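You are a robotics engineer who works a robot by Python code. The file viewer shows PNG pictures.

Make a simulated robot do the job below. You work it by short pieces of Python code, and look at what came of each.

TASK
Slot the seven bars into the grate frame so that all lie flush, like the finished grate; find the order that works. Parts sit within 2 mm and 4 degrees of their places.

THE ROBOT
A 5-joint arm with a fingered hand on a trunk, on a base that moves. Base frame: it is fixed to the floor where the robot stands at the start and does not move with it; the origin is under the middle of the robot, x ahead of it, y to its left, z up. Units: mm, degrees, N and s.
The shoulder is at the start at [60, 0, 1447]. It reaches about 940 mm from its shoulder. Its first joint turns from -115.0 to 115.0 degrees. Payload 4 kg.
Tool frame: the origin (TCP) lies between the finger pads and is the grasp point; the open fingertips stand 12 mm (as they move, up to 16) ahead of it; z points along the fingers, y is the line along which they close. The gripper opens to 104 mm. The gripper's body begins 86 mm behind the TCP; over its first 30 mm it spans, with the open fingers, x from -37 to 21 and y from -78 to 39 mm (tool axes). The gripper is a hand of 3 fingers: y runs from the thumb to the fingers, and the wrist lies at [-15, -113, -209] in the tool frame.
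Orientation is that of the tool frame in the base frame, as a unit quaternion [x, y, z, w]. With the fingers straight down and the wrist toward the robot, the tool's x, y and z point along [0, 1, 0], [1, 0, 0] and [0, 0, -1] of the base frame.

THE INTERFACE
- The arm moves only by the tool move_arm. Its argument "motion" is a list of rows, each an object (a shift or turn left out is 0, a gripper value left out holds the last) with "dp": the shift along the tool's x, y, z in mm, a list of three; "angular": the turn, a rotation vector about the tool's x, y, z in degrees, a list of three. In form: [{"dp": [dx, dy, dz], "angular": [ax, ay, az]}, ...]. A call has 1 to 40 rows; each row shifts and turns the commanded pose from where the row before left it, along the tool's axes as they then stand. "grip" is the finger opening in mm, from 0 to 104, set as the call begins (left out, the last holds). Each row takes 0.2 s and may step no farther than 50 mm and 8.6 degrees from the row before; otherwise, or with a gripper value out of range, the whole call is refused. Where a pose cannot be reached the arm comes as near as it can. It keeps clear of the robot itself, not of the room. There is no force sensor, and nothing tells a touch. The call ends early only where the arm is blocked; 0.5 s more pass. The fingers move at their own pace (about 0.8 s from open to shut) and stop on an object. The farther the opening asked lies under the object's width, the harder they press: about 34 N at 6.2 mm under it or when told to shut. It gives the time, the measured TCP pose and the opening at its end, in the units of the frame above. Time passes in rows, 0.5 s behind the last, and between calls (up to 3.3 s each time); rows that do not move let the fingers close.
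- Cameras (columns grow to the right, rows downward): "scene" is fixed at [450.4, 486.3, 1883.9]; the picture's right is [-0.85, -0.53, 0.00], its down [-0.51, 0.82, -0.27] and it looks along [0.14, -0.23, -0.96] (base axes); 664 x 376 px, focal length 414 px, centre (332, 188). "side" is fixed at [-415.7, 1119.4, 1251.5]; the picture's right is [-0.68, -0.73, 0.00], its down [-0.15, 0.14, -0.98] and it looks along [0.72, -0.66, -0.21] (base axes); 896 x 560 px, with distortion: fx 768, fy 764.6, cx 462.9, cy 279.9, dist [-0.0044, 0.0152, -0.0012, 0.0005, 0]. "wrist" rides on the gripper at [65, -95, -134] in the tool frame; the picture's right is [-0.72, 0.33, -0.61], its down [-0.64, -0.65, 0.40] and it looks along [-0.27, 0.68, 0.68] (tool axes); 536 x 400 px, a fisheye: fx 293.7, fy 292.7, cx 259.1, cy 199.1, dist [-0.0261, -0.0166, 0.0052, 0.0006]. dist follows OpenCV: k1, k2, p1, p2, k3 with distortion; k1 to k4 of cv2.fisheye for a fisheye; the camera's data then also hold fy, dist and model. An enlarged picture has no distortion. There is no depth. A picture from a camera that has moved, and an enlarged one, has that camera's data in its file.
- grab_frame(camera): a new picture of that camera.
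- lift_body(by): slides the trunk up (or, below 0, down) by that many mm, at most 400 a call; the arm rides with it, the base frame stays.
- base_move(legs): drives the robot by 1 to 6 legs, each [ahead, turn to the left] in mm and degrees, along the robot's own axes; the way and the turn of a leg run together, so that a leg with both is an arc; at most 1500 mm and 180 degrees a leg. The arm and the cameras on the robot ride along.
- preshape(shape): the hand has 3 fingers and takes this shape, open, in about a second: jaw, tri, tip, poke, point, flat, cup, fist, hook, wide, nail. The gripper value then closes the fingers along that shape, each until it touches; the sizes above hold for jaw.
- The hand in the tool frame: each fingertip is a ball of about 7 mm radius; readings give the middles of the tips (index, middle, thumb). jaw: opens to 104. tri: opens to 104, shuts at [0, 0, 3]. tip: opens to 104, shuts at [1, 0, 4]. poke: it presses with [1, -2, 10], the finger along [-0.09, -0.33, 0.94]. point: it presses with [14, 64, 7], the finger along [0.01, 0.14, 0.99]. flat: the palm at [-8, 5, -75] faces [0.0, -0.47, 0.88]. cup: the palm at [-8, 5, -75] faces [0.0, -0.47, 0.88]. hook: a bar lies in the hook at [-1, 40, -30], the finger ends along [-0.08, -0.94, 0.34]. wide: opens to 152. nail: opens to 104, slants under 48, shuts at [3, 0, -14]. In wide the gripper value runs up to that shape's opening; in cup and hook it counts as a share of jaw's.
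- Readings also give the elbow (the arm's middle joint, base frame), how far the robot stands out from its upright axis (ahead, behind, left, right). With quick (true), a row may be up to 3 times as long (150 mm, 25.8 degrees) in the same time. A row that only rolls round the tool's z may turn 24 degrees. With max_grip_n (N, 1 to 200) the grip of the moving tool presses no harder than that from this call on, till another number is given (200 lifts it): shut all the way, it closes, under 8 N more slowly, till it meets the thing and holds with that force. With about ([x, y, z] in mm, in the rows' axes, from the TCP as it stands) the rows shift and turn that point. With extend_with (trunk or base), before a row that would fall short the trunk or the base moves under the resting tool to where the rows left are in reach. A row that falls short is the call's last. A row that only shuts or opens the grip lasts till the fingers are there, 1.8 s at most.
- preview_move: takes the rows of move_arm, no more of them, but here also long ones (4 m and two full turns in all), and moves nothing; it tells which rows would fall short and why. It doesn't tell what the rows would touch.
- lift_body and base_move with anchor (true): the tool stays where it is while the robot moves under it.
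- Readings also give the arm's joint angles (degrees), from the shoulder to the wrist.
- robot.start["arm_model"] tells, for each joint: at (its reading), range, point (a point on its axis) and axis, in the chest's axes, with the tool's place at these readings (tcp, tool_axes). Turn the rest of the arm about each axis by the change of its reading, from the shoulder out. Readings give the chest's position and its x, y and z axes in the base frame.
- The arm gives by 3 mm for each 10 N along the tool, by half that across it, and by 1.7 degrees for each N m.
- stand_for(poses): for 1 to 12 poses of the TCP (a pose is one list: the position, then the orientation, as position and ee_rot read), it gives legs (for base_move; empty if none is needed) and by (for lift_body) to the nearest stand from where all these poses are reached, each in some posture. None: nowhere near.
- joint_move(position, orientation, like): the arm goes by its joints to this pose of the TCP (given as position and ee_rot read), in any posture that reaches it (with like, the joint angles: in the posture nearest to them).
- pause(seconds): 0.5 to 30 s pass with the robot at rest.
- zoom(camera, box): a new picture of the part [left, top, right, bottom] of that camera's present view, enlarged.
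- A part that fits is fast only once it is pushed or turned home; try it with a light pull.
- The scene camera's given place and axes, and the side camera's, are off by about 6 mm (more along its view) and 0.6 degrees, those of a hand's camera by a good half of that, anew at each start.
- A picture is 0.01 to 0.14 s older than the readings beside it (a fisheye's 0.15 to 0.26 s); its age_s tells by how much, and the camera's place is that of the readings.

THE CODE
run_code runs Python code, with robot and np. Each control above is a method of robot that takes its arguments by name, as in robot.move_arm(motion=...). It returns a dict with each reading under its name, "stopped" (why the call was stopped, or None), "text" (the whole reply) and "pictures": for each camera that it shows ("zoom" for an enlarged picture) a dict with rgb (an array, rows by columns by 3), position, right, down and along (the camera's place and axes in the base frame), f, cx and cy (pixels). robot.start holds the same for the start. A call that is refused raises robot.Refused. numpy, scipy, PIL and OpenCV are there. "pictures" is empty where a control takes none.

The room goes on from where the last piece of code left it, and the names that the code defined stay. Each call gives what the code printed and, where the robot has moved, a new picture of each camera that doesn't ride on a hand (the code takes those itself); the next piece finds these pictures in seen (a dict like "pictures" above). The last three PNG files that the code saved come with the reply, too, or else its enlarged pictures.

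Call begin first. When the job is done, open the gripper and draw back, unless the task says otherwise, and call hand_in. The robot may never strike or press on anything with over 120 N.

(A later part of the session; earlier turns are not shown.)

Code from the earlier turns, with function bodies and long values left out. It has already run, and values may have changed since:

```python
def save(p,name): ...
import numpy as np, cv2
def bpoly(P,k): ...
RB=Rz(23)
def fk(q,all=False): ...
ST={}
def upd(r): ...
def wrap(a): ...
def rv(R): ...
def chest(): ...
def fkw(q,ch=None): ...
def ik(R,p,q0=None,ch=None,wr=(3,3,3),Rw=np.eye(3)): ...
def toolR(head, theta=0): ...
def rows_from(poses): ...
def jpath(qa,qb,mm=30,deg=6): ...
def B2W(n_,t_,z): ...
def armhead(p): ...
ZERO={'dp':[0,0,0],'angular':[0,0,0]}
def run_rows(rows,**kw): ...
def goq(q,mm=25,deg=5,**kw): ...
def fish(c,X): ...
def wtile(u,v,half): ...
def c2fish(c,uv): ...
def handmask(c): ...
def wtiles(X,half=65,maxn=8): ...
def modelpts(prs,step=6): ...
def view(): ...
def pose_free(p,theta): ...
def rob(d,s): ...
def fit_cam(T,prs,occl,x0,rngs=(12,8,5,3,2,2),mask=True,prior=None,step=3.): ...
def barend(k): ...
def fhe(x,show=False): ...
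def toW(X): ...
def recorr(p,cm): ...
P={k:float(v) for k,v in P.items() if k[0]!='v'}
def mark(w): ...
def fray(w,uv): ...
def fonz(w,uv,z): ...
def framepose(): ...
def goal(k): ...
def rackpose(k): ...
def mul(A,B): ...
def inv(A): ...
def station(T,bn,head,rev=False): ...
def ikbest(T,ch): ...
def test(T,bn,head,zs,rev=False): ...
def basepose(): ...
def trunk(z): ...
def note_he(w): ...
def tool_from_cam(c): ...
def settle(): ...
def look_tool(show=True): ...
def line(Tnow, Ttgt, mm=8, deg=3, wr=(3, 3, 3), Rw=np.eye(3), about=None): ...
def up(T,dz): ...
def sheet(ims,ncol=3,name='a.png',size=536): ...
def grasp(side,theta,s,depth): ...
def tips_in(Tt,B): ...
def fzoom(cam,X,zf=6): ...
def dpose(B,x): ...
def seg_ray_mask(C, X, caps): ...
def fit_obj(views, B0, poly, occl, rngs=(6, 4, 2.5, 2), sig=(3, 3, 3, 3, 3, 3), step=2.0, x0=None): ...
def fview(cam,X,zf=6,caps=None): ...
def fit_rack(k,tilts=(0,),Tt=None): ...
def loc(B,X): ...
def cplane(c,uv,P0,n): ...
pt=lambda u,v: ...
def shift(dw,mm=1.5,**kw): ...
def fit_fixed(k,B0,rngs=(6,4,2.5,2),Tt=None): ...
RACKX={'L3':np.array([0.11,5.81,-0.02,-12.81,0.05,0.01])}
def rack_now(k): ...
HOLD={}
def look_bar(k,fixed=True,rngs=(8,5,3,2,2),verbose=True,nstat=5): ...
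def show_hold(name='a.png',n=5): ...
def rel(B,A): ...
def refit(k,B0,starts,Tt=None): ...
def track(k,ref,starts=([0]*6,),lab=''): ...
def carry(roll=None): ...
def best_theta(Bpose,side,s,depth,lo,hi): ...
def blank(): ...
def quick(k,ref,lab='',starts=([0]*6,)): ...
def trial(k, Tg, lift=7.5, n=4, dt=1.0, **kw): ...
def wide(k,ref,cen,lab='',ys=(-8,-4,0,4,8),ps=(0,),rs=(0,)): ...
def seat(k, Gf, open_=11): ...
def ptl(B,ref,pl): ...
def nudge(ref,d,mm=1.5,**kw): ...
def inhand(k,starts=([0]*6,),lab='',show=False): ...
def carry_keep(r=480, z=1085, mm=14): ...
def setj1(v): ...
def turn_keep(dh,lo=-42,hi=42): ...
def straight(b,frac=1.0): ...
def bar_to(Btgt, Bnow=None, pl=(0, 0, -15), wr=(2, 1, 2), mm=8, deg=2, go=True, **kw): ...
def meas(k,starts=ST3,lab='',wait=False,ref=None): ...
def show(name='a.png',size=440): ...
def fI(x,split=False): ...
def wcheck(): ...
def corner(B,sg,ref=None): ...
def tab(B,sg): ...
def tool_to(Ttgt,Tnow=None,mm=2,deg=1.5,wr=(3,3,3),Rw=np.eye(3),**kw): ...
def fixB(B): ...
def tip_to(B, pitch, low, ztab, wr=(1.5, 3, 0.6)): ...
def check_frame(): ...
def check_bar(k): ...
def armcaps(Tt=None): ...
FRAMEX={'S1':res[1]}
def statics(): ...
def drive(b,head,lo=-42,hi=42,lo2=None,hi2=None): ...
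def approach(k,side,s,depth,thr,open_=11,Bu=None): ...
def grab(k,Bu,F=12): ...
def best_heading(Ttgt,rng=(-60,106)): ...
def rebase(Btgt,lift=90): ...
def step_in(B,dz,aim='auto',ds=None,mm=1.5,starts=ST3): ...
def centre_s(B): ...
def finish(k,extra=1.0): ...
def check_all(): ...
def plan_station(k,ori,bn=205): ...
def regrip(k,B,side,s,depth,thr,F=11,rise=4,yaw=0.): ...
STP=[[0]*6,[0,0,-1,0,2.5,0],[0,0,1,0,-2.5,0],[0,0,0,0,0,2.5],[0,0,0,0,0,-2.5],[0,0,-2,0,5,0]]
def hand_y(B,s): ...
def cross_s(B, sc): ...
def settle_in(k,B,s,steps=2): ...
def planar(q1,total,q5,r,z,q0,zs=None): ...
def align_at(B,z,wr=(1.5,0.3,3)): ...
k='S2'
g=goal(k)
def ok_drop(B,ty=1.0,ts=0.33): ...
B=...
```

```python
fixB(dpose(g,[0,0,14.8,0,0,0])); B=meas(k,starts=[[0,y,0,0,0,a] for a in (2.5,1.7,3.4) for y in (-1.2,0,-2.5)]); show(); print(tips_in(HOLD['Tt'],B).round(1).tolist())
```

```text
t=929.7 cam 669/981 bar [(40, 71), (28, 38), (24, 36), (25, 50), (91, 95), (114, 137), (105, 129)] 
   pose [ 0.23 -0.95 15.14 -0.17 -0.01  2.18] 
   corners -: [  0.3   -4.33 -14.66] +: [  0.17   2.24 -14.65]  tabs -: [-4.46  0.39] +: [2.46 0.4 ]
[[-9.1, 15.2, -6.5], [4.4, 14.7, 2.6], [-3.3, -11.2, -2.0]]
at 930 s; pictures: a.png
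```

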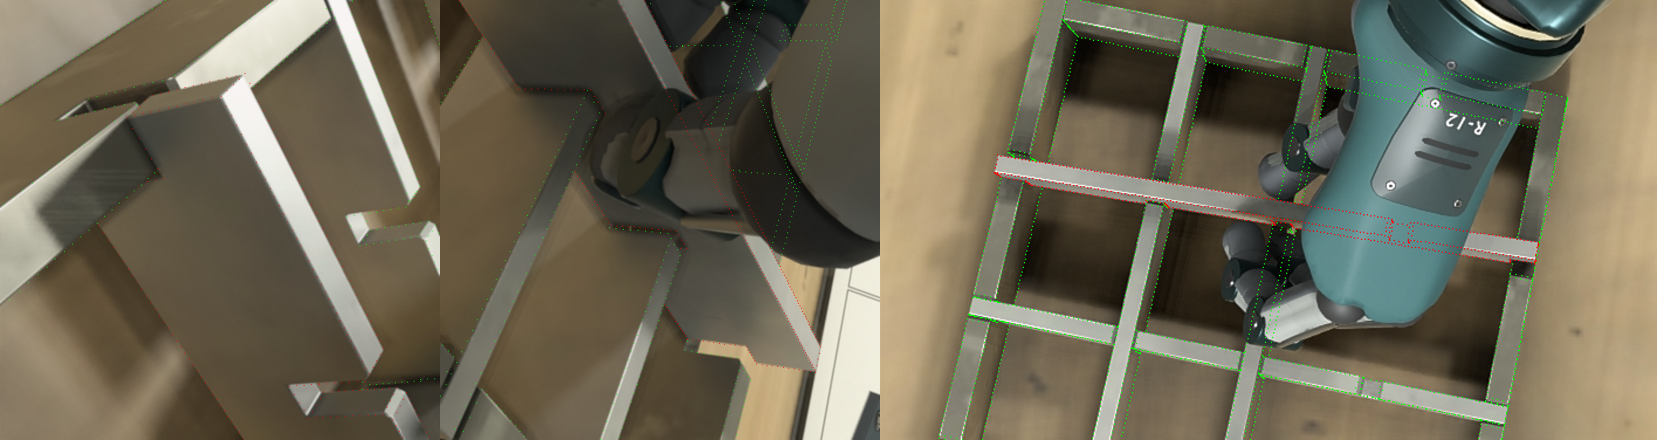

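```python
B=regrip(k,B,1,-27,4.5,(20,45),F=11,rise=4); show(); print(cross_s(B,-5),cross_s(B,40))
```

```text
open t=932.0 cam 683/1034 bar [(41, 74), (32, 40), (25, 55), (24, 35), (91, 95), (113, 135), (111, 130)] 
   pose [ 0.26 -0.95 15.12 -0.17 -0.01  2.18] 
   corners -: [  0.33  -4.32 -14.69] +: [  0.2    2.25 -14.67]  tabs -: [-4.45  0.36] +: [2.47 0.38]
theta 27.0 [-0.02 -0.08 -0.08]
over t=934.3 cam 603/884 bar [(31, 61), (42, 44), (92, 96), (112, 141), (114, 132)] 
   pose [ 0.23 -1.   15.11 -0.04 -0.    2.19] 
   corners -: [  0.3   -4.32 -14.69] +: [  0.17   2.28 -14.69]  tabs -: [-4.49  0.36] +: [2.47 0.36]
closed t=937.2 cam 623/892 bar [(24, 33), (35, 41), (27, 35), (91, 100), (101, 128), (98, 121)] 
   pose [-0.4  -2.68 15.16 -1.1  -0.01  3.15] 
   corners -: [ -0.25  -8.   -14.59] +: [ -0.51   1.5  -14.67]  tabs -: [-7.97  0.46] +: [2.05 0.38]
[[-32.2, 9.3, -12.2], [-16.3, 8.7, -4.9], [-25.5, -8.2, -8.0]]
[ -0.37  -3.52 -14.63] [ -0.44  -1.05 -14.65]
at 937 s; pictures: scene, side, a.png
```

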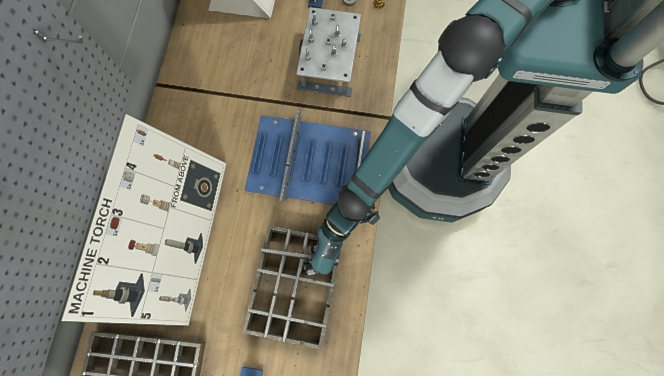

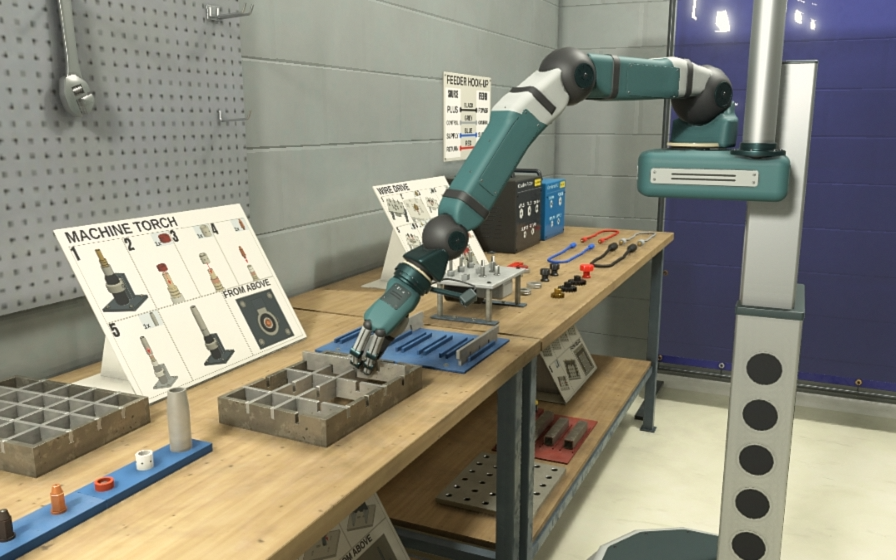

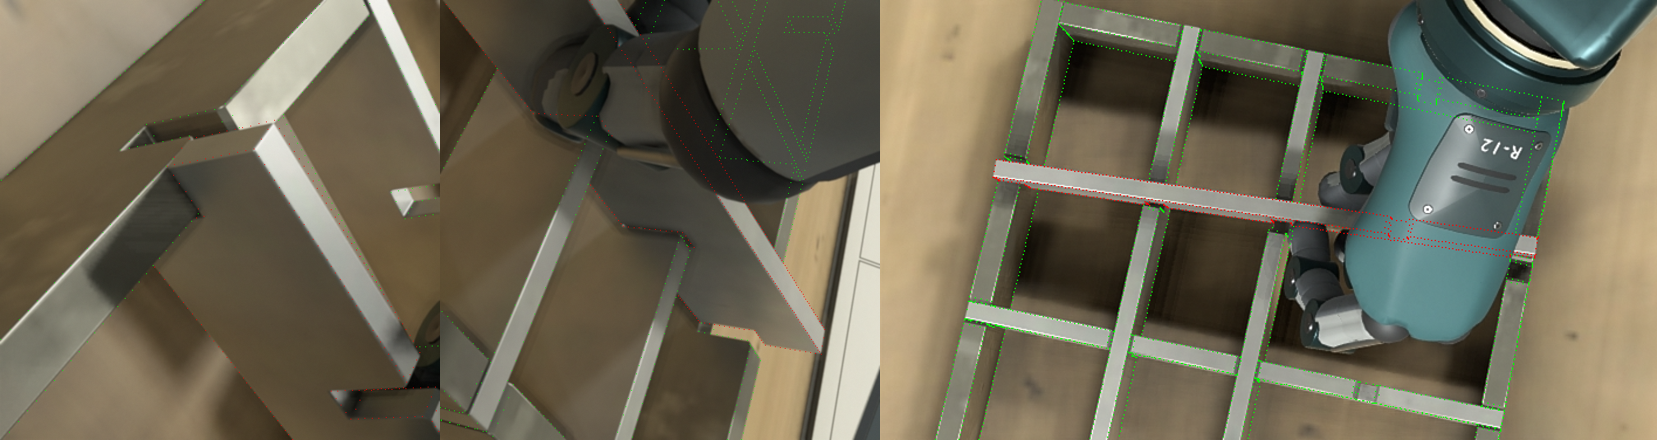

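```python
nudge(g,[0.2,0,2.3],mm=1.2); B=meas(k,wait=True,starts=STP); print(cross_s(B,-5),cross_s(B,40))
r_=rel(B,g)
er=bar_to(dpose(g,[0,0,r_[2],0,r_[4],0]),B,pl=(-25,0,-20),wr=(1.0,0.6,3),mm=1.5,deg=0.6)[1]; print('res',er)
B=meas(k,wait=True,starts=STP); print(cross_s(B,-5),cross_s(B,40)); print(tips_in(HOLD['Tt'],B).round(1).tolist()); show()
```

```text
t=938.7 cam 639/901 bar [(23, 50), (36, 37), (88, 101), (101, 128), (101, 121)] 
   pose [-0.13 -2.72 16.31 -1.79  0.62  3.06] 
   corners -: [ -0.3   -8.25 -12.46] +: [ -0.56   0.93 -14.48]  tabs -: [-8.02  2.64] +: [1.65 0.5 ]
[ -0.42  -3.93 -13.41] [ -0.49  -1.53 -13.94]
res [0.43 2.09 0.09]
 t=940.9 cam 648/878 bar [(34, 35), (25, 52), (86, 102), (105, 135), (93, 121)] 
   pose [ 0.75  0.76 15.88 -1.16  2.55 -0.45] 
   corners -: [ -0.49   0.88 -10.05] +: [ -0.67  -0.56 -17.73]  tabs -: [1.22 5.19] +: [-0.3 -2.9]
[ -0.57   0.2  -13.67] [ -0.62  -0.17 -15.67]
[[-31.7, 7.5, -11.8], [-16.6, 8.7, -4.2], [-25.6, -8.2, -8.1]]
at 941 s; pictures: scene, side, a.png
```

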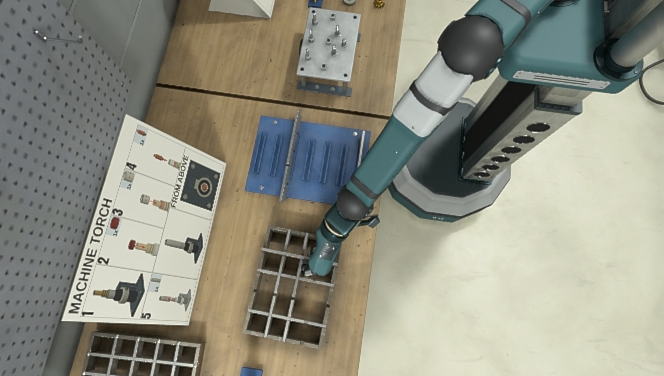

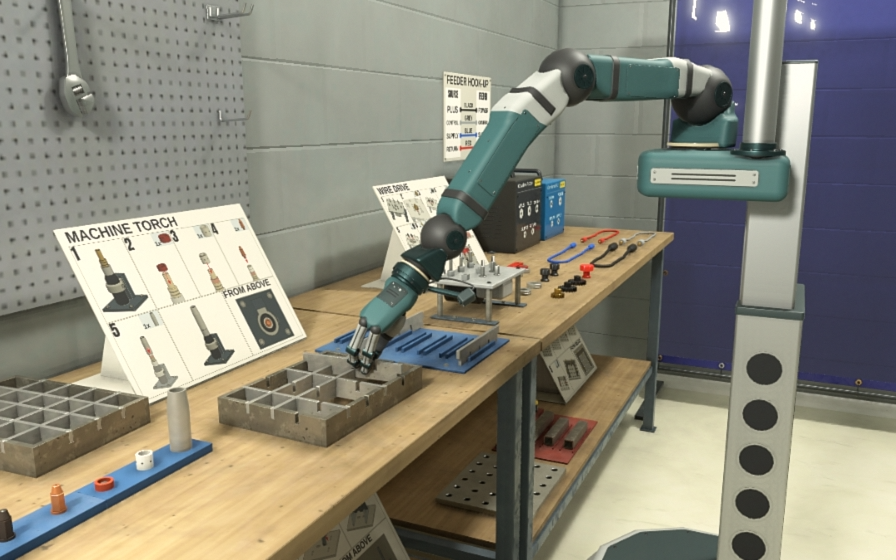

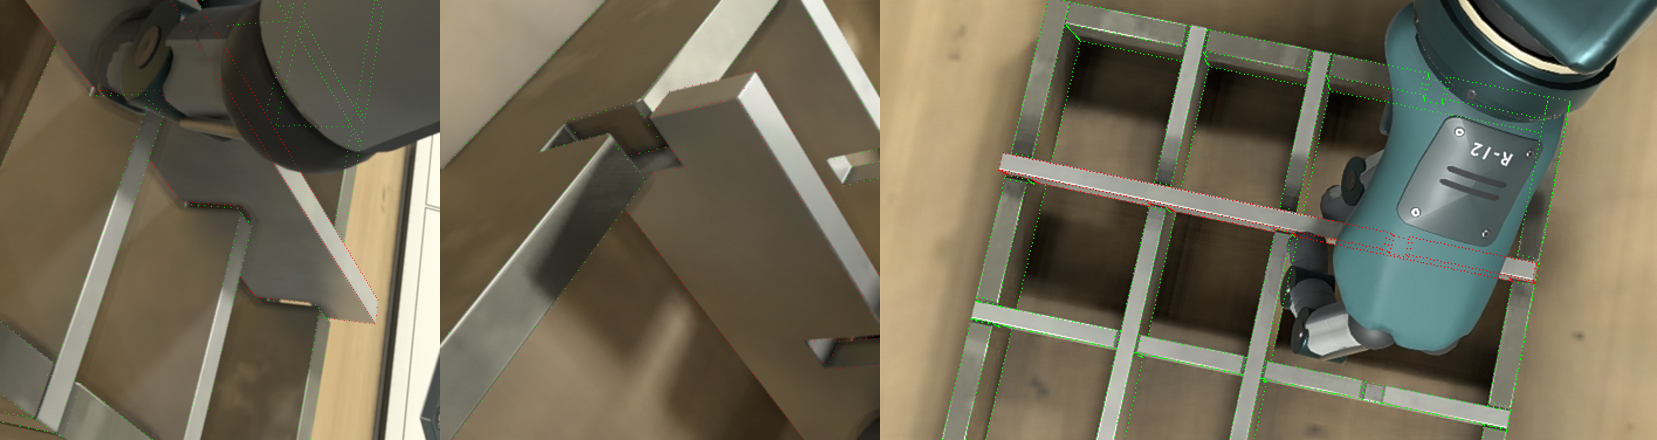

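```python
nudge(g,[0.35,-0.7,0],mm=1); B=meas(k,wait=True,starts=STP); print(cross_s(B,-5),cross_s(B,40))
a=tab(B,-1); cs=cross_s(B,-5)[0]
nudge(g,[np.clip(-cs,-0.4,0.4),-a[1]*0.55,0],mm=1); nudge(g,[0,0,-5],mm=1.0); B=meas(k,wait=True,starts=[[0,0,0,0,-2,0]]+STP); print(cross_s(B,-5),cross_s(B,40)); print(tips_in(HOLD['Tt'],B).round(1).tolist()); show()
```

```text
t=942.1 cam 640/851 bar [(37, 53), (32, 33), (89, 101), (103, 127), (86, 113)] 
   pose [ 1.51 -0.08 14.01 -0.56  3.95  0.07] 
   corners -: [-0.34 -0.44 -9.76] +: [ -0.75  -0.3  -21.68]  tabs -: [-0.3   5.57] +: [-0.15 -6.98]
[ -0.53  -0.38 -15.37] [ -0.64  -0.34 -18.48]
 t=944.1 cam 617/838 bar [(33, 51), (28, 29), (87, 92), (101, 118), (83, 100)] 
   pose [ 1.76  0.5   9.77 -0.67  4.36 -0.37] 
   corners -: [ -0.26   0.75 -13.38] +: [ -0.76  -0.43 -26.5 ]  tabs -: [0.96 1.98] +: [ -0.29 -11.85]
[ -0.49   0.2  -19.56] [ -0.62  -0.11 -22.98]
[[-31.8, 7.9, -11.8], [-16.5, 9.0, -3.5], [-25.4, -7.9, -7.6]]
at 944 s; pictures: scene, side, a.png
```

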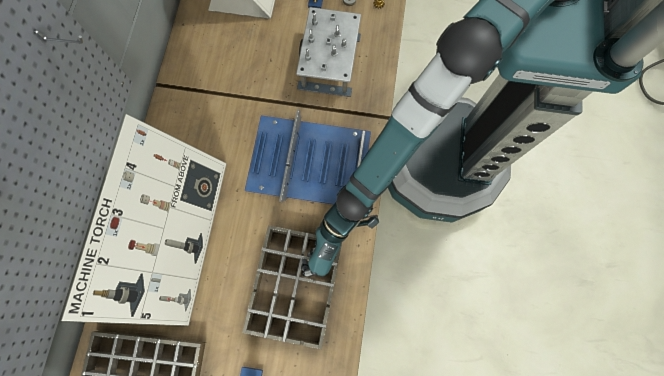

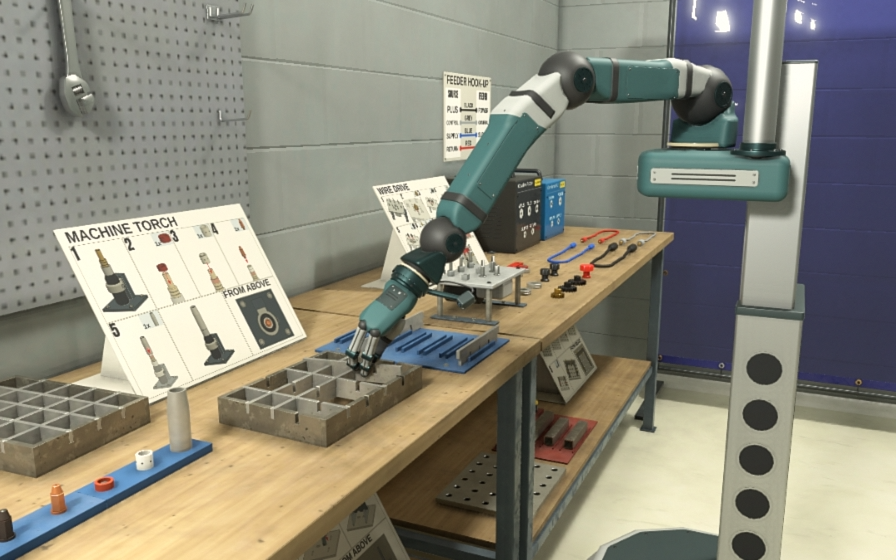

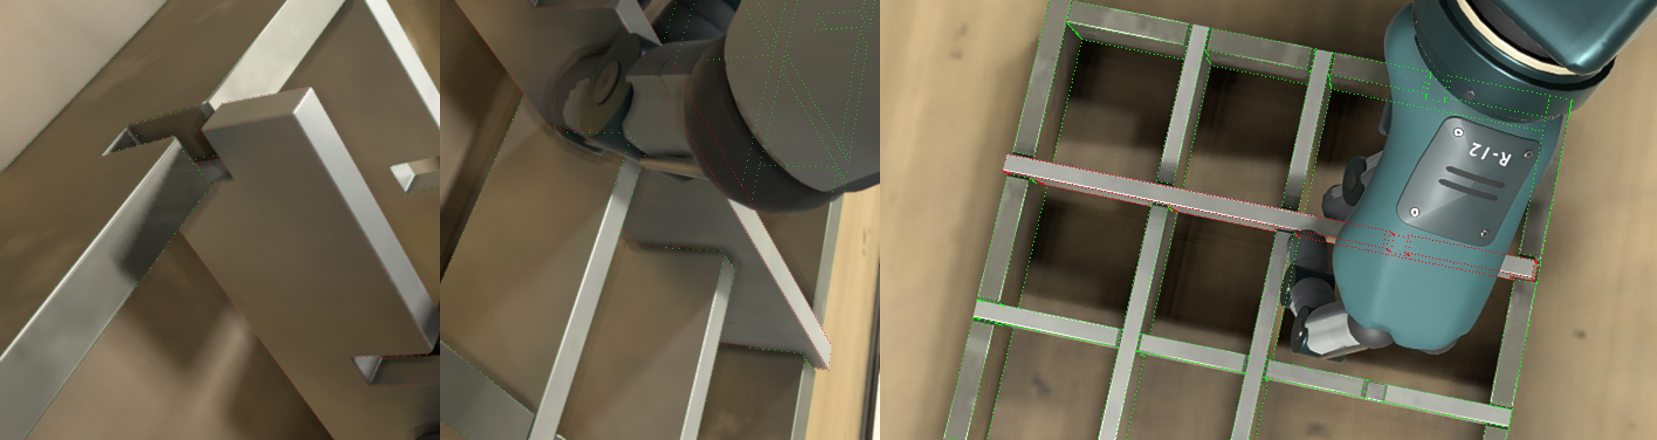

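```python
B=settle_in(k,B,-25,steps=3); print(tips_in(HOLD['Tt'],B).round(1).tolist()); show()
```

```text
t=945.5 cam 603/825 bar [(26, 26), (30, 38), (86, 89), (76, 99), (68, 89)] 
   pose [ 1.36 -0.08  6.75 -0.28  3.63 -0.09] 
   corners -: [ -0.36  -0.08 -17.52] +: [ -0.71  -0.37 -28.47]  tabs -: [-0.   -2.21] +: [ -0.31 -13.74]
 t=947.1 cam 615/837 bar [(24, 37), (26, 26), (87, 90), (77, 96), (65, 83)] 
   pose [ 1.02 -0.4   4.18 -0.01  2.59  0.06] 
   corners -: [ -0.23  -0.5  -21.69] +: [ -0.41  -0.31 -29.5 ]  tabs -: [-0.5  -6.45] +: [ -0.3  -14.67]
 t=949.0 cam 579/804 bar [(19, 42), (26, 27), (86, 88), (82, 98), (70, 81)] 
   pose [ 0.09  0.02 -0.13 -0.31  0.03 -0.19] 
   corners -: [  0.07   0.14 -29.88] +: [  0.07  -0.43 -29.98]  tabs -: [  0.24 -14.83] +: [ -0.36 -14.93]
[[-32.0, 7.7, -11.8], [-16.1, 8.8, -4.7], [-25.4, -8.1, -8.0]]
at 949 s; pictures: scene, side, a.png
```

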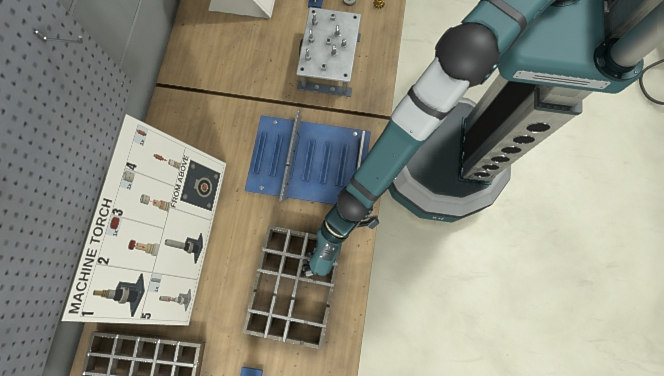

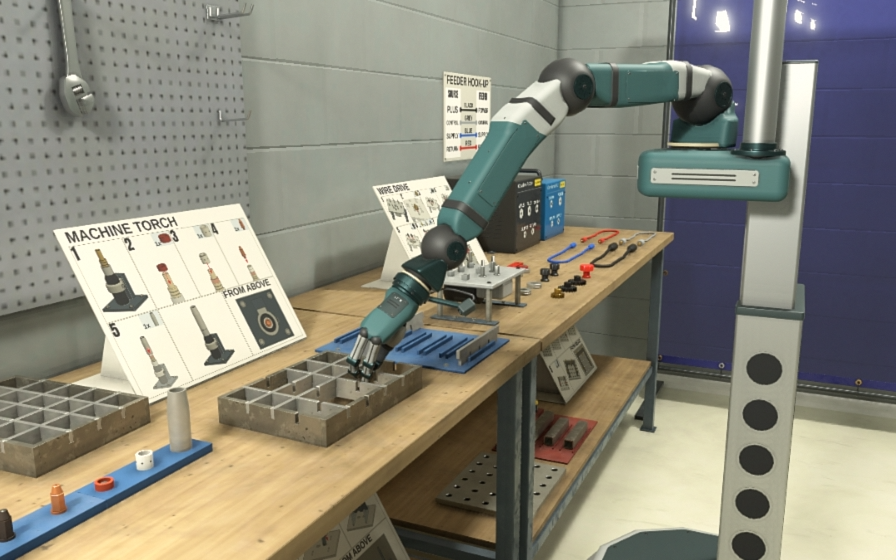

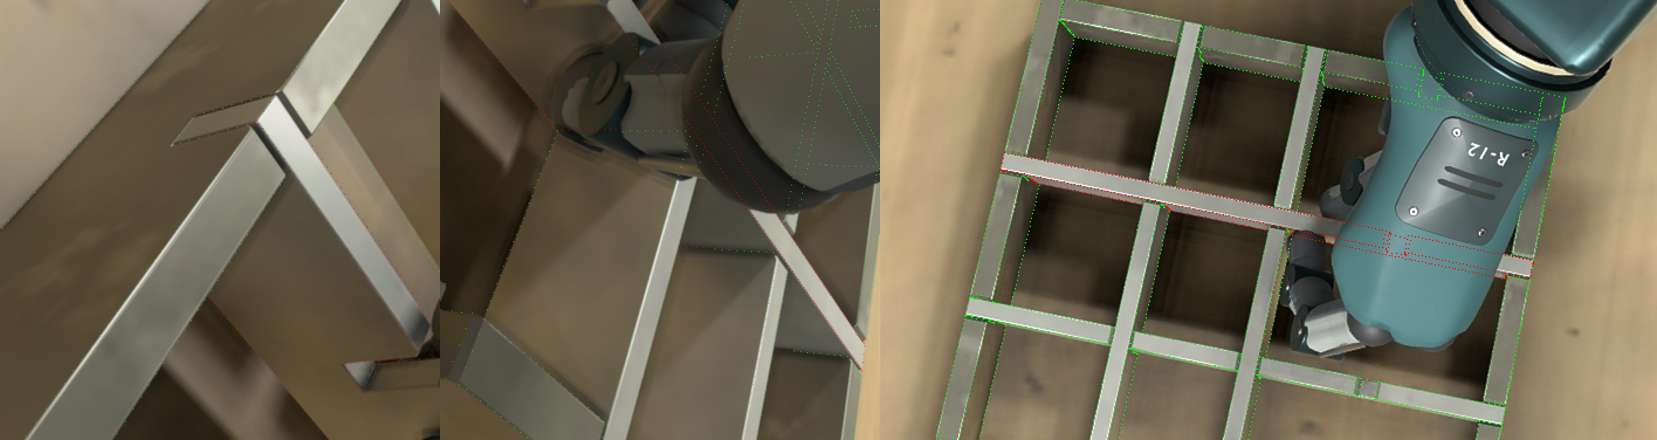

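```python
finish(k,extra=0.5); trunk(1447); carry_keep(r=470,z=1100); setj1(-20); print(ST['p']@RB)
check_all()
res=fit_rack('L3',tilts=(0,-12,12)); res4=fit_rack('S4',tilts=(0,-5,5))
save(fzoom('scene',B2W(700,256,858),3)['rgb'] if False else robot.zoom(camera='scene',box=[200,200,400,360])['pictures']['zoom']['rgb'],'a.png') if False else None
```

```text
[ 700.79 -254.45 1102.7 ]
frame moved [-0.05  0.01  0.  ] [498, 502, 830]
L1 vs goal [ 0.12  0.06 -0.16  0.38 -0.   -0.04] [(192, 216), (177, 196), (127, 147), (91, 107)]
L2 vs goal [ 0.21 -0.05 -0.13  0.35  0.    0.06] [(149, 175), (142, 159), (122, 140), (106, 131)]
S1 vs goal [ 0.13  0.07 -0.18 -1.41  0.   -0.09] [(179, 200), (163, 181), (177, 214), (178, 215)]
S2 vs goal [ 0.12 -0.15 -0.22 -0.15 -0.   -0.13] [(127, 145), (113, 129), (167, 173), (165, 175)]
S3 vs goal [ 0.02  0.08 -0.15 -0.13 -0.01 -0.02] [(121, 143), (112, 131), (134, 161), (136, 165)]
L3 [  0.15   5.8    0.01 -12.84   0.04  -0.01] [(253, 268), (181, 191), (145, 150)]
S4 [-0.14  0.05  0.08 -0.55  0.06  0.02] [(183, 197), (176, 177), (149, 149)]
at 965 s; pictures: scene, side, 2488_zoom.png, 2489_zoom.png, 2490_zoom.png
```

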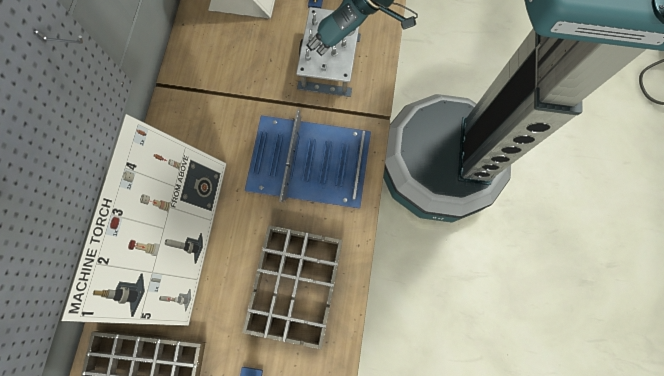

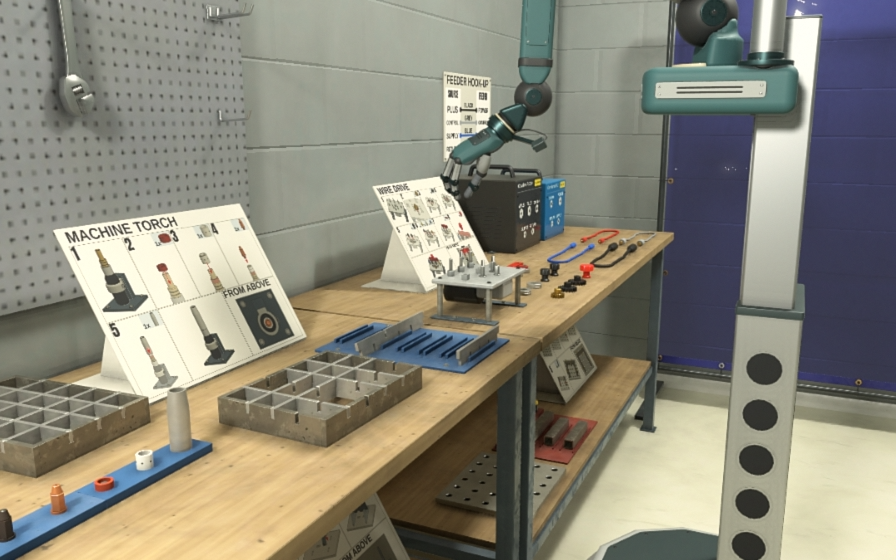

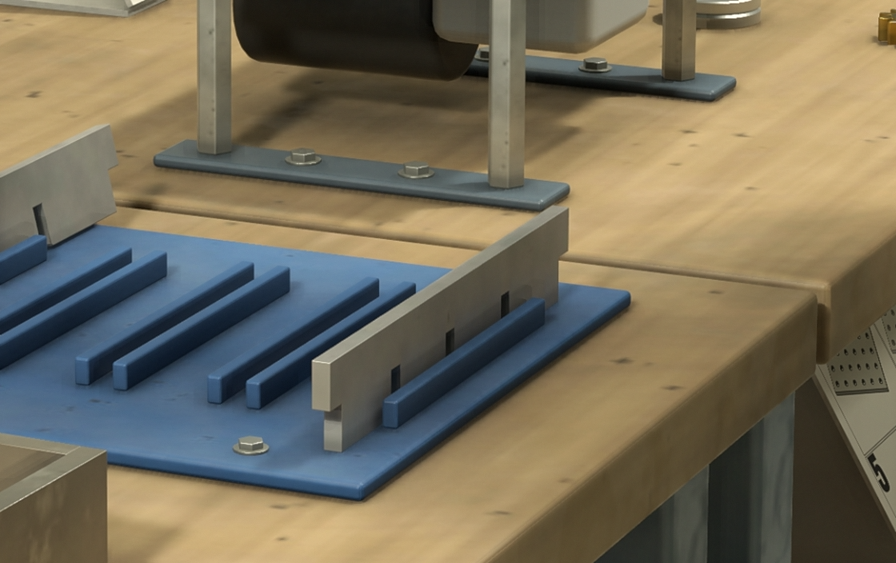

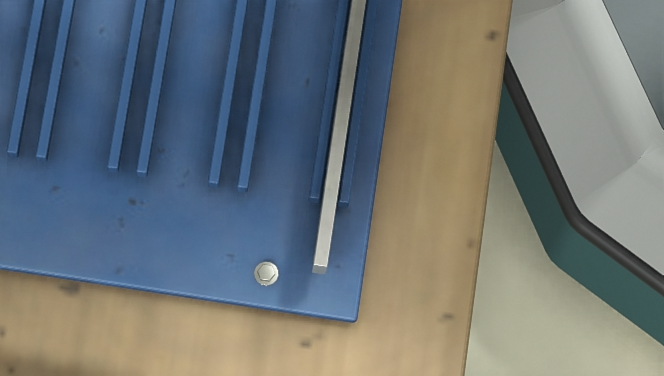

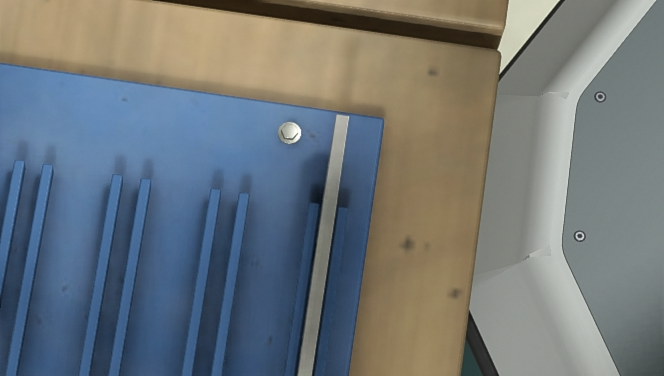

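```python
k='L3'; g=goal(k); ref=rackpose(k)
pl=bpoly(P,k); x,y=pl[:,0],pl[:,1]; x1,y1=np.roll(x,-1),np.roll(y,-1); cr=x*y1-x1*y; A=cr.sum()/2
print('COM',((x+x1)*cr).sum()/6/A,((y+y1)*cr).sum()/6/A,'mass',abs(A)*6*7.85e-3); print(pl.round(1).tolist())
print('goal vs rack',rv(g[0]@ref[0].T),g[1]@RB,ref[1]@RB)
T=mul(ref,grasp(1,0,-0.5,6)); b,L=station(T,195,23); print(np.r_[b,0]@RB,L); test(T,195,23,1447)
T2=mul(g,grasp(1,0,-0.5,6)); test(T2,195,23,1447)
drive(b,23,lo=-20,hi=42,lo2=-20,hi2=30); print(ST['q'],ST['p']@RB)
```

```text
COM 0.3115412791460877 -14.422284591725399 mass 333.68324699999994
[[-130.0, 0.0], [-35.6, 0.0], [-34.4, -1.2], [-34.4, -14.8], [-27.6, -14.8], [-27.6, -1.2], [-26.4, 0.0], [130.0, 0.0], [130.0, -14.8], [121.4, -14.8], [121.4, -29.8], [72.4, -29.8], [72.4, -14.8], [65.6, -14.8], [65.6, -29.8], [21.4, -29.8], [21.4, -14.8], [14.6, -14.8], [14.6, -29.8], [-74.6, -29.8], [-74.6, -14.8], [-81.4, -14.8], [-81.4, -29.8], [-121.4, -29.8], [-121.4, -14.8], [-130.0, -14.8]]
goal vs rack [ 0.   0.  -2.4] [651.85 256.14 858.91] [764.41 -76.68 854.86]
[195.  -90.5   0. ] 396.42872493757204
  base [195.  -90.5   0. ] L 396 q [  0.09  89.95  86.88 -33.81   0.01] err 0.00 0.00
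  base [195.   258.76   0.  ] L 284 q [  2.48  89.24 105.85 -52.08   0.01] err 0.00 0.00
base [195.8  -89.74   0.  ] heading 113.69
base [195.21 -90.36   0.  ] want [195.  -90.5   0. ] heading 22.15
[ 19.2  47.3 130.5 -42.8 -35.4] [ 690.77 -259.1  1104.5 ]
at 987 s; pictures: scene, side
```

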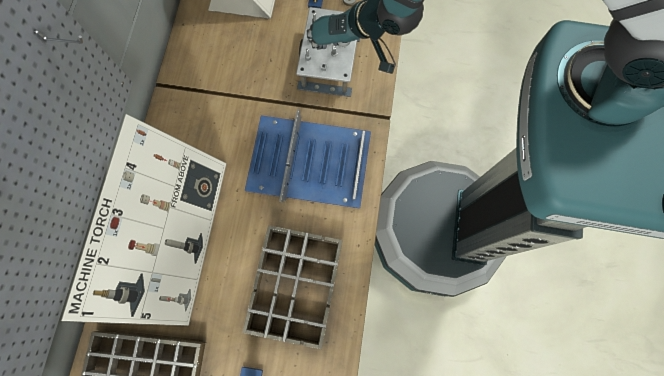

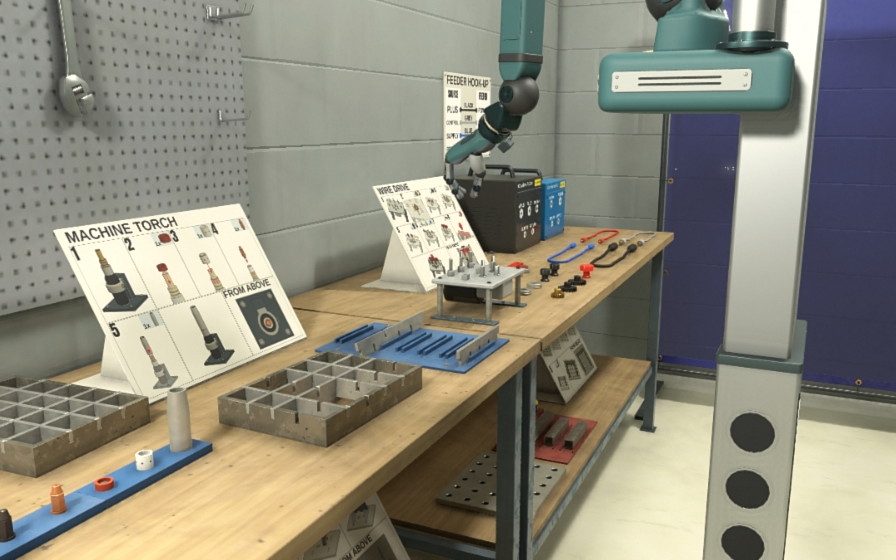

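```python
RACKX['L3']=res[1]
Bl=dpose(ref,[0.15,5.0,0,0,0,0])
Bu,Tg=approach(k,1,0.0,5.5,(-6,6),open_=12,Bu=Bl)
Tt,w,T,x=look_tool(); print(tips_in(Tt,dpose(ref,RACKX['L3'])).round(1).tolist(), tips_in(Tt,ref).round(1).tolist())
z=fzoom('side',ref[1],6); print(type(z))
```

```text
theta 0.0 [ -0.78  71.74 103.42 -32.15   0.02] [0.01 0.   0.01]
inl 253 344 vision-reading: dp(bench) [-0.69 -0.89  0.1 ] dr [-0.06  0.33  0.09]
inl 141 179 vision-reading: dp(bench) [-0.63 -0.2  -0.71] dr [0.09 0.21 0.05]
tips before last step [[-9.4, 13.6, -9.1], [8.6, 14.0, -8.9], [-0.9, -13.3, -8.4]]
inl 143 179 vision-reading: dp(bench) [-1.07  0.61  0.1 ] dr [0.09 0.21 0.05]
[[-9.4, 13.8, -7.2], [8.6, 14.1, -6.9], [-0.8, -12.6, -12.5]] [[-9.2, 17.6, -10.1], [8.8, 18.0, -9.9], [-0.6, -9.3, -9.4]]
<class 'dict'>
at 997 s; pictures: scene, side, 2521_zoom.png, 2522_zoom.png, 2523_zoom.png
```

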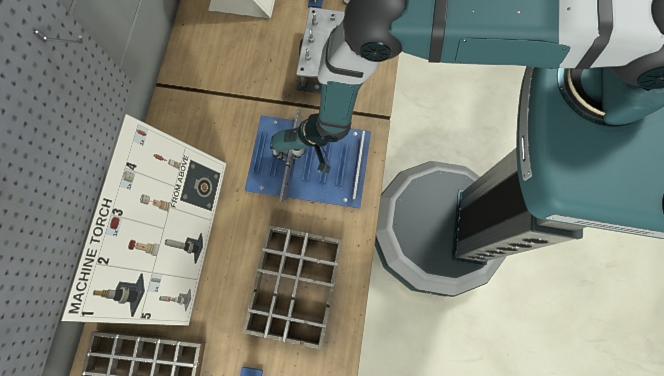

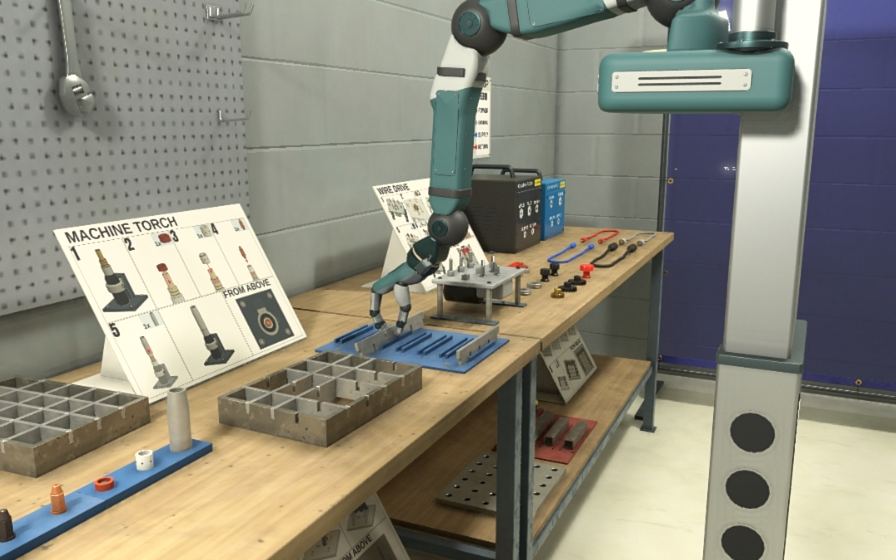

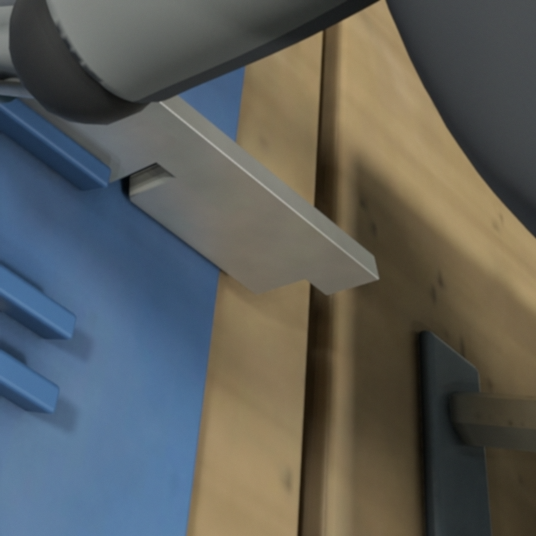

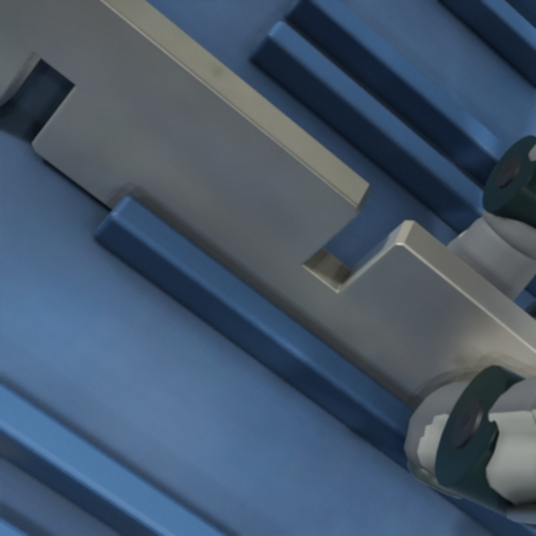

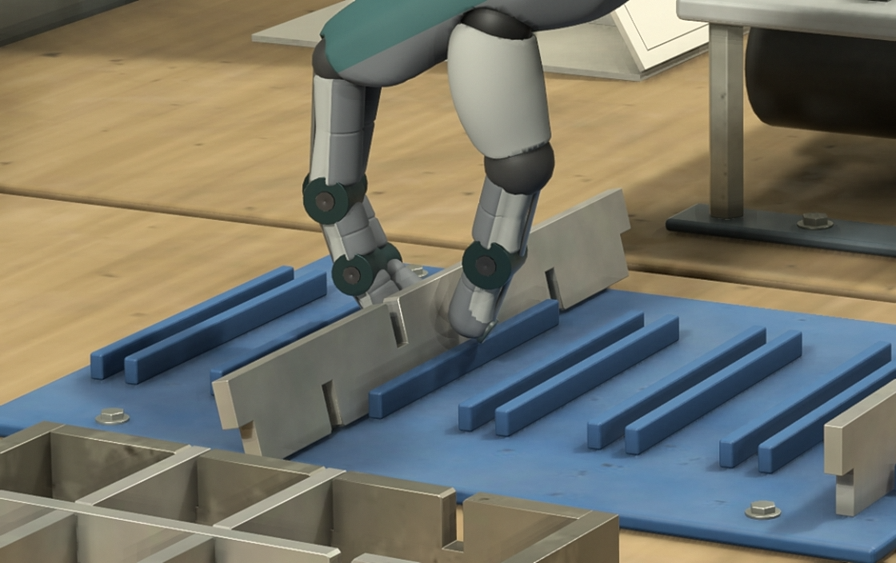

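```python
run_rows([ZERO]*5,grip=0,max_grip_n=5); print(ST['r']['fingertips'])
nudge(ref,[0.4,-4.2,0],mm=1.0); settle()
RACKX['L3']=np.zeros(6); Tt,w,T,x=look_tool()
res=fit_rack('L3',tilts=(0,-6,6),Tt=Tt); print(tips_in(Tt,res[0]).round(1).tolist()); z=fzoom('side',ref[1],6)
```

```text
[[8.0, 8.9, 4.3], [-8.8, 8.1, 4.2], [0.3, -9.5, 2.9]]
inl 95 121 vision-reading: dp(bench) [-1.56  1.04 -0.1 ] dr [ 0.15 -3.68 -0.13]
L3 [ 1.75  1.95  0.28 -3.88  0.03 -0.19] [(195, 207), (148, 156), (51, 54)]
[[-10.4, 8.4, -9.3], [6.3, 9.1, -9.1], [-2.5, -9.3, -10.7]]
at 1001 s; pictures: scene, side, 2534_zoom.png, 2535_zoom.png, 2536_zoom.png
```

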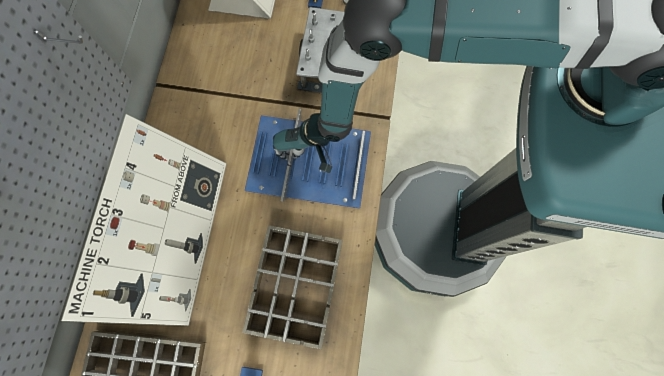

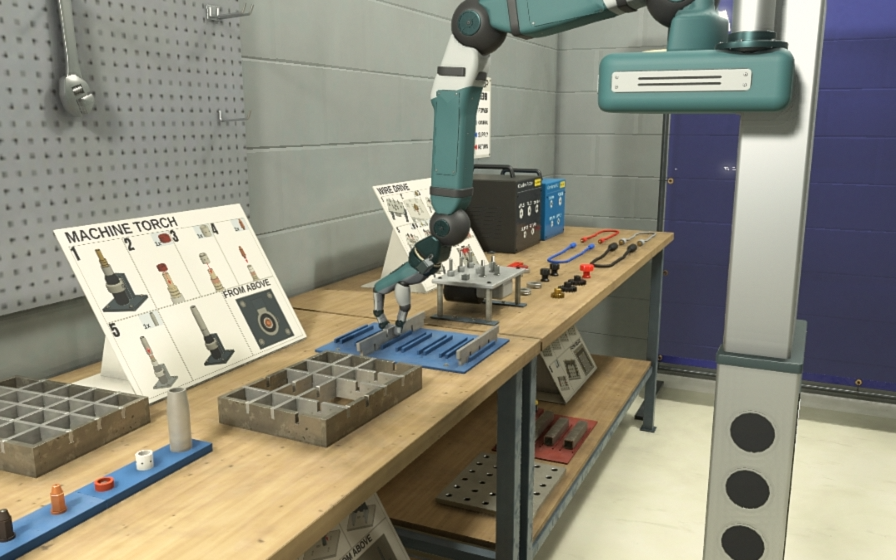

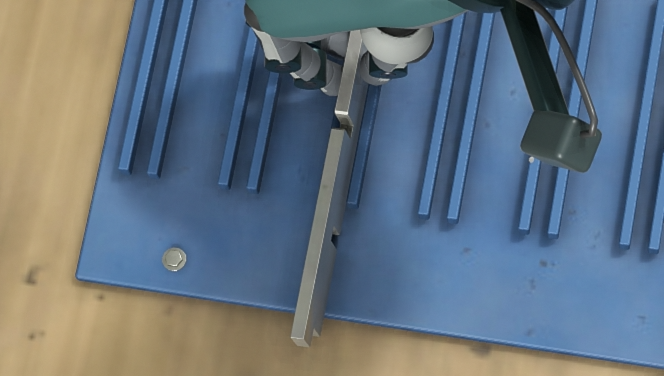

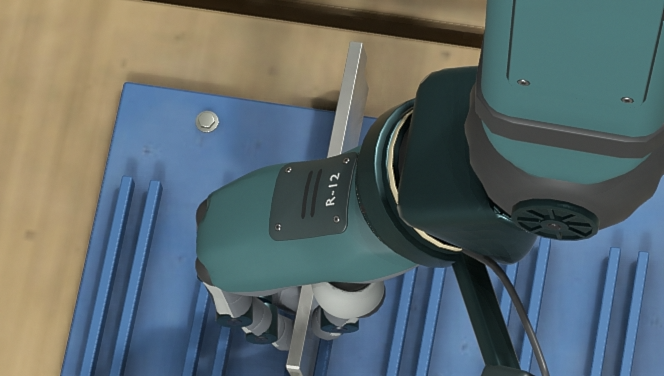

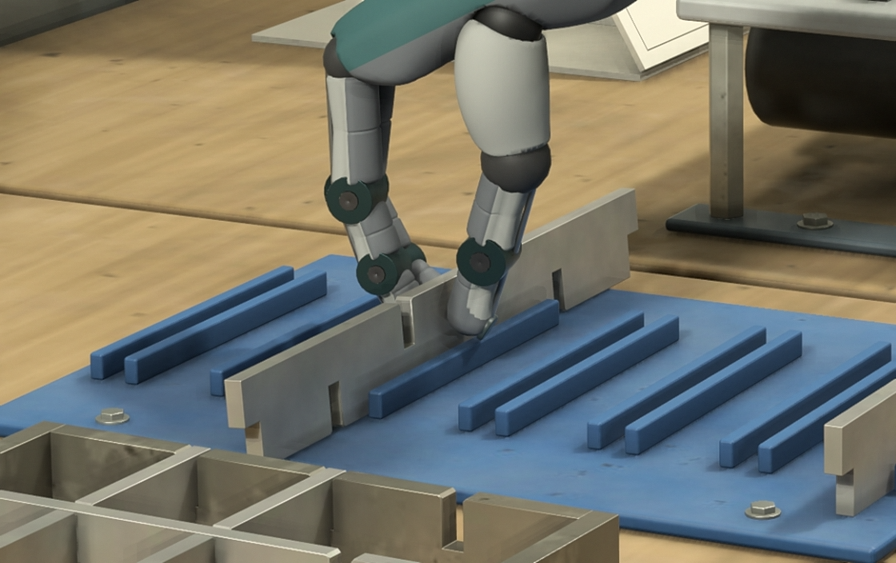

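```python
nudge(ref,[0,-1.3,0],mm=1.0); run_rows([ZERO]*3,grip=11); upd(robot.pause(seconds=0.7))
res=fit_rack('L3',tilts=(0,-6,6)); RACKX['L3']=res[1]
Tt,w,T,x=look_tool(); print(tips_in(Tt,res[0]).round(1).tolist(), rel(Tt,res[0])[:3])
```

```text
L3 [ 1.72 -0.35  0.08  0.46  0.04 -0.19] [(196, 224), (146, 157), (42, 46)]
inl 129 171 vision-reading: dp(bench) [-0.42 -1.29 -0.27] dr [ 0.19 -0.29  0.05]
[[-8.3, 14.2, -8.2], [8.3, 13.4, -8.6], [-0.4, -13.5, -7.7]] [-0.51  1.01 -4.72]
at 1004 s; pictures: scene, side, 2546_zoom.png, 2547_zoom.png, 2548_zoom.png
```

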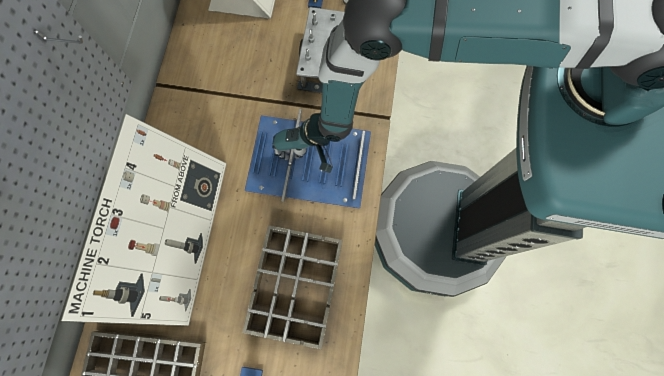

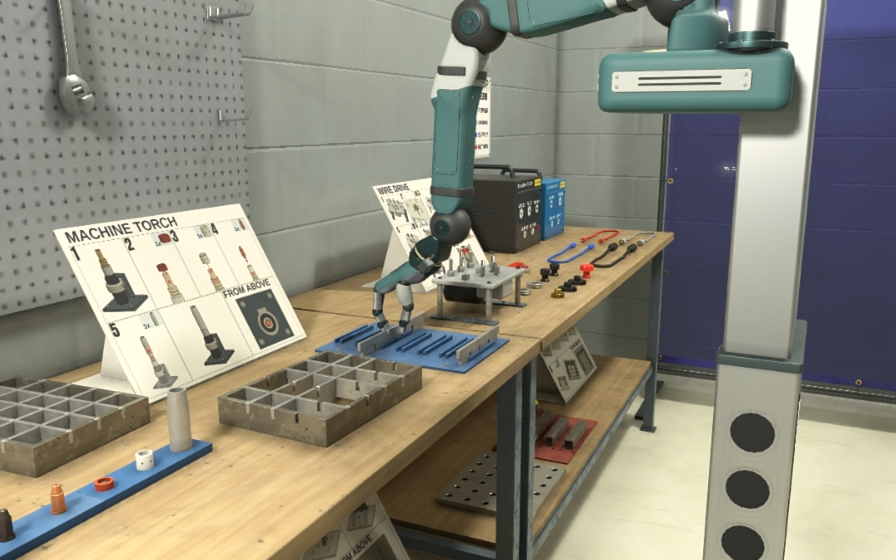

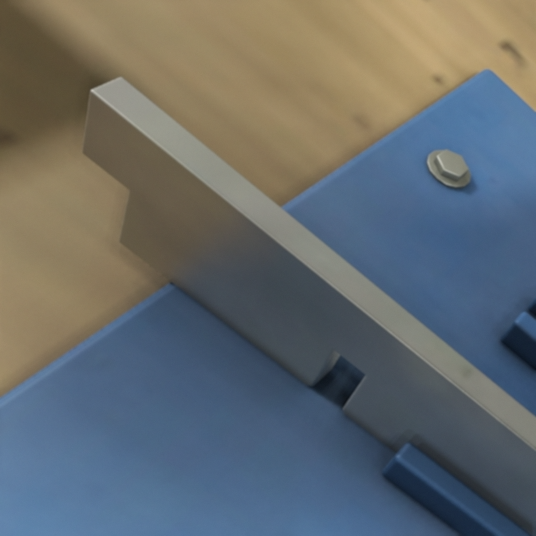

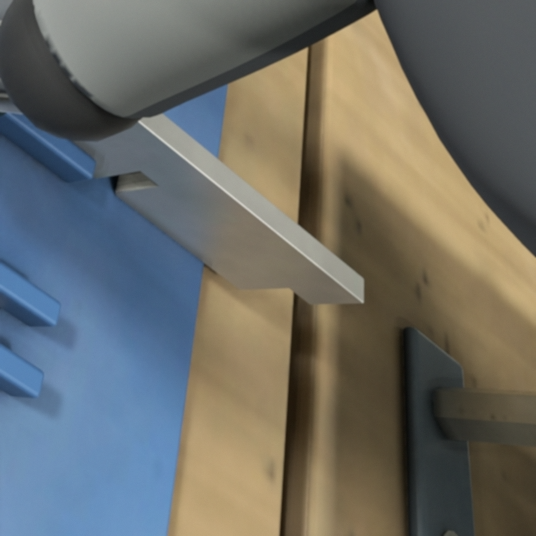

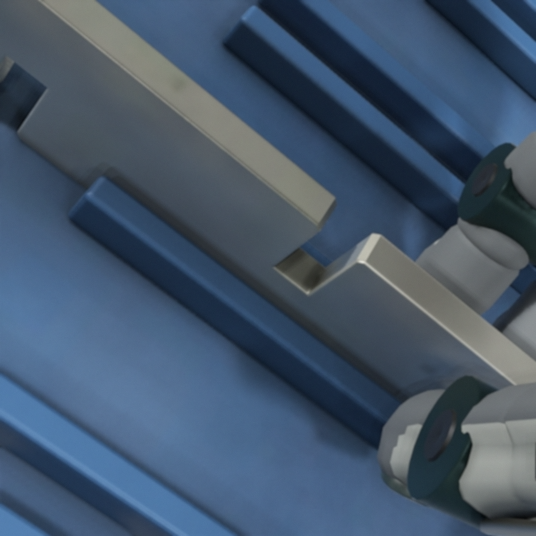

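```python
Bu=dpose(ref,[RACKX['L3'][0],-0.25,0,0,0,0]); Tg=mul(Bu,grasp(1,0,0.0,6)); print(tool_to(Tg,Tt,mm=1.5))
Tt,w,T,x=look_tool(); print(tips_in(Tt,Bu).round(1).tolist())
B=grab(k,Bu,12)
```

```text
[0.03 0.01 0.02]
inl 130 173 vision-reading: dp(bench) [-0.31 -0.52 -0.7 ] dr [ 0.04 -0.19  0.08]
[[-7.3, 14.2, -9.3], [9.3, 13.4, -9.6], [0.5, -13.5, -8.7]]
closed t=1006.4 [ 1.84 -0.67  0.09  0.77  0.02 -0.34] [203, 125] [[9.3, 6.6, 4.2], [-9.2, 6.4, 4.3], [-0.2, -8.8, 2.3]] 1.3
lifted t=1007.3 [ 1.69 -0.79  5.17  0.2   0.88 -0.13] [220, 119] [[9.3, 6.6, 4.2], [-9.2, 6.4, 4.3], [-0.2, -8.8, 2.3]] 1.0
 t=1009.8 [ 1.66 -0.62  5.9  -0.02  0.85 -0.18] [217, 130] [[9.3, 6.6, 4.2], [-9.2, 6.4, 4.3], [-0.2, -8.8, 2.3]] 1.0
[[-8.8, 7.2, -10.7], [9.7, 7.0, -10.5], [0.7, -8.2, -8.5]]
at 1010 s; pictures: scene, side, 2561_zoom.png, 2563_zoom.png, 2564_zoom.png
```

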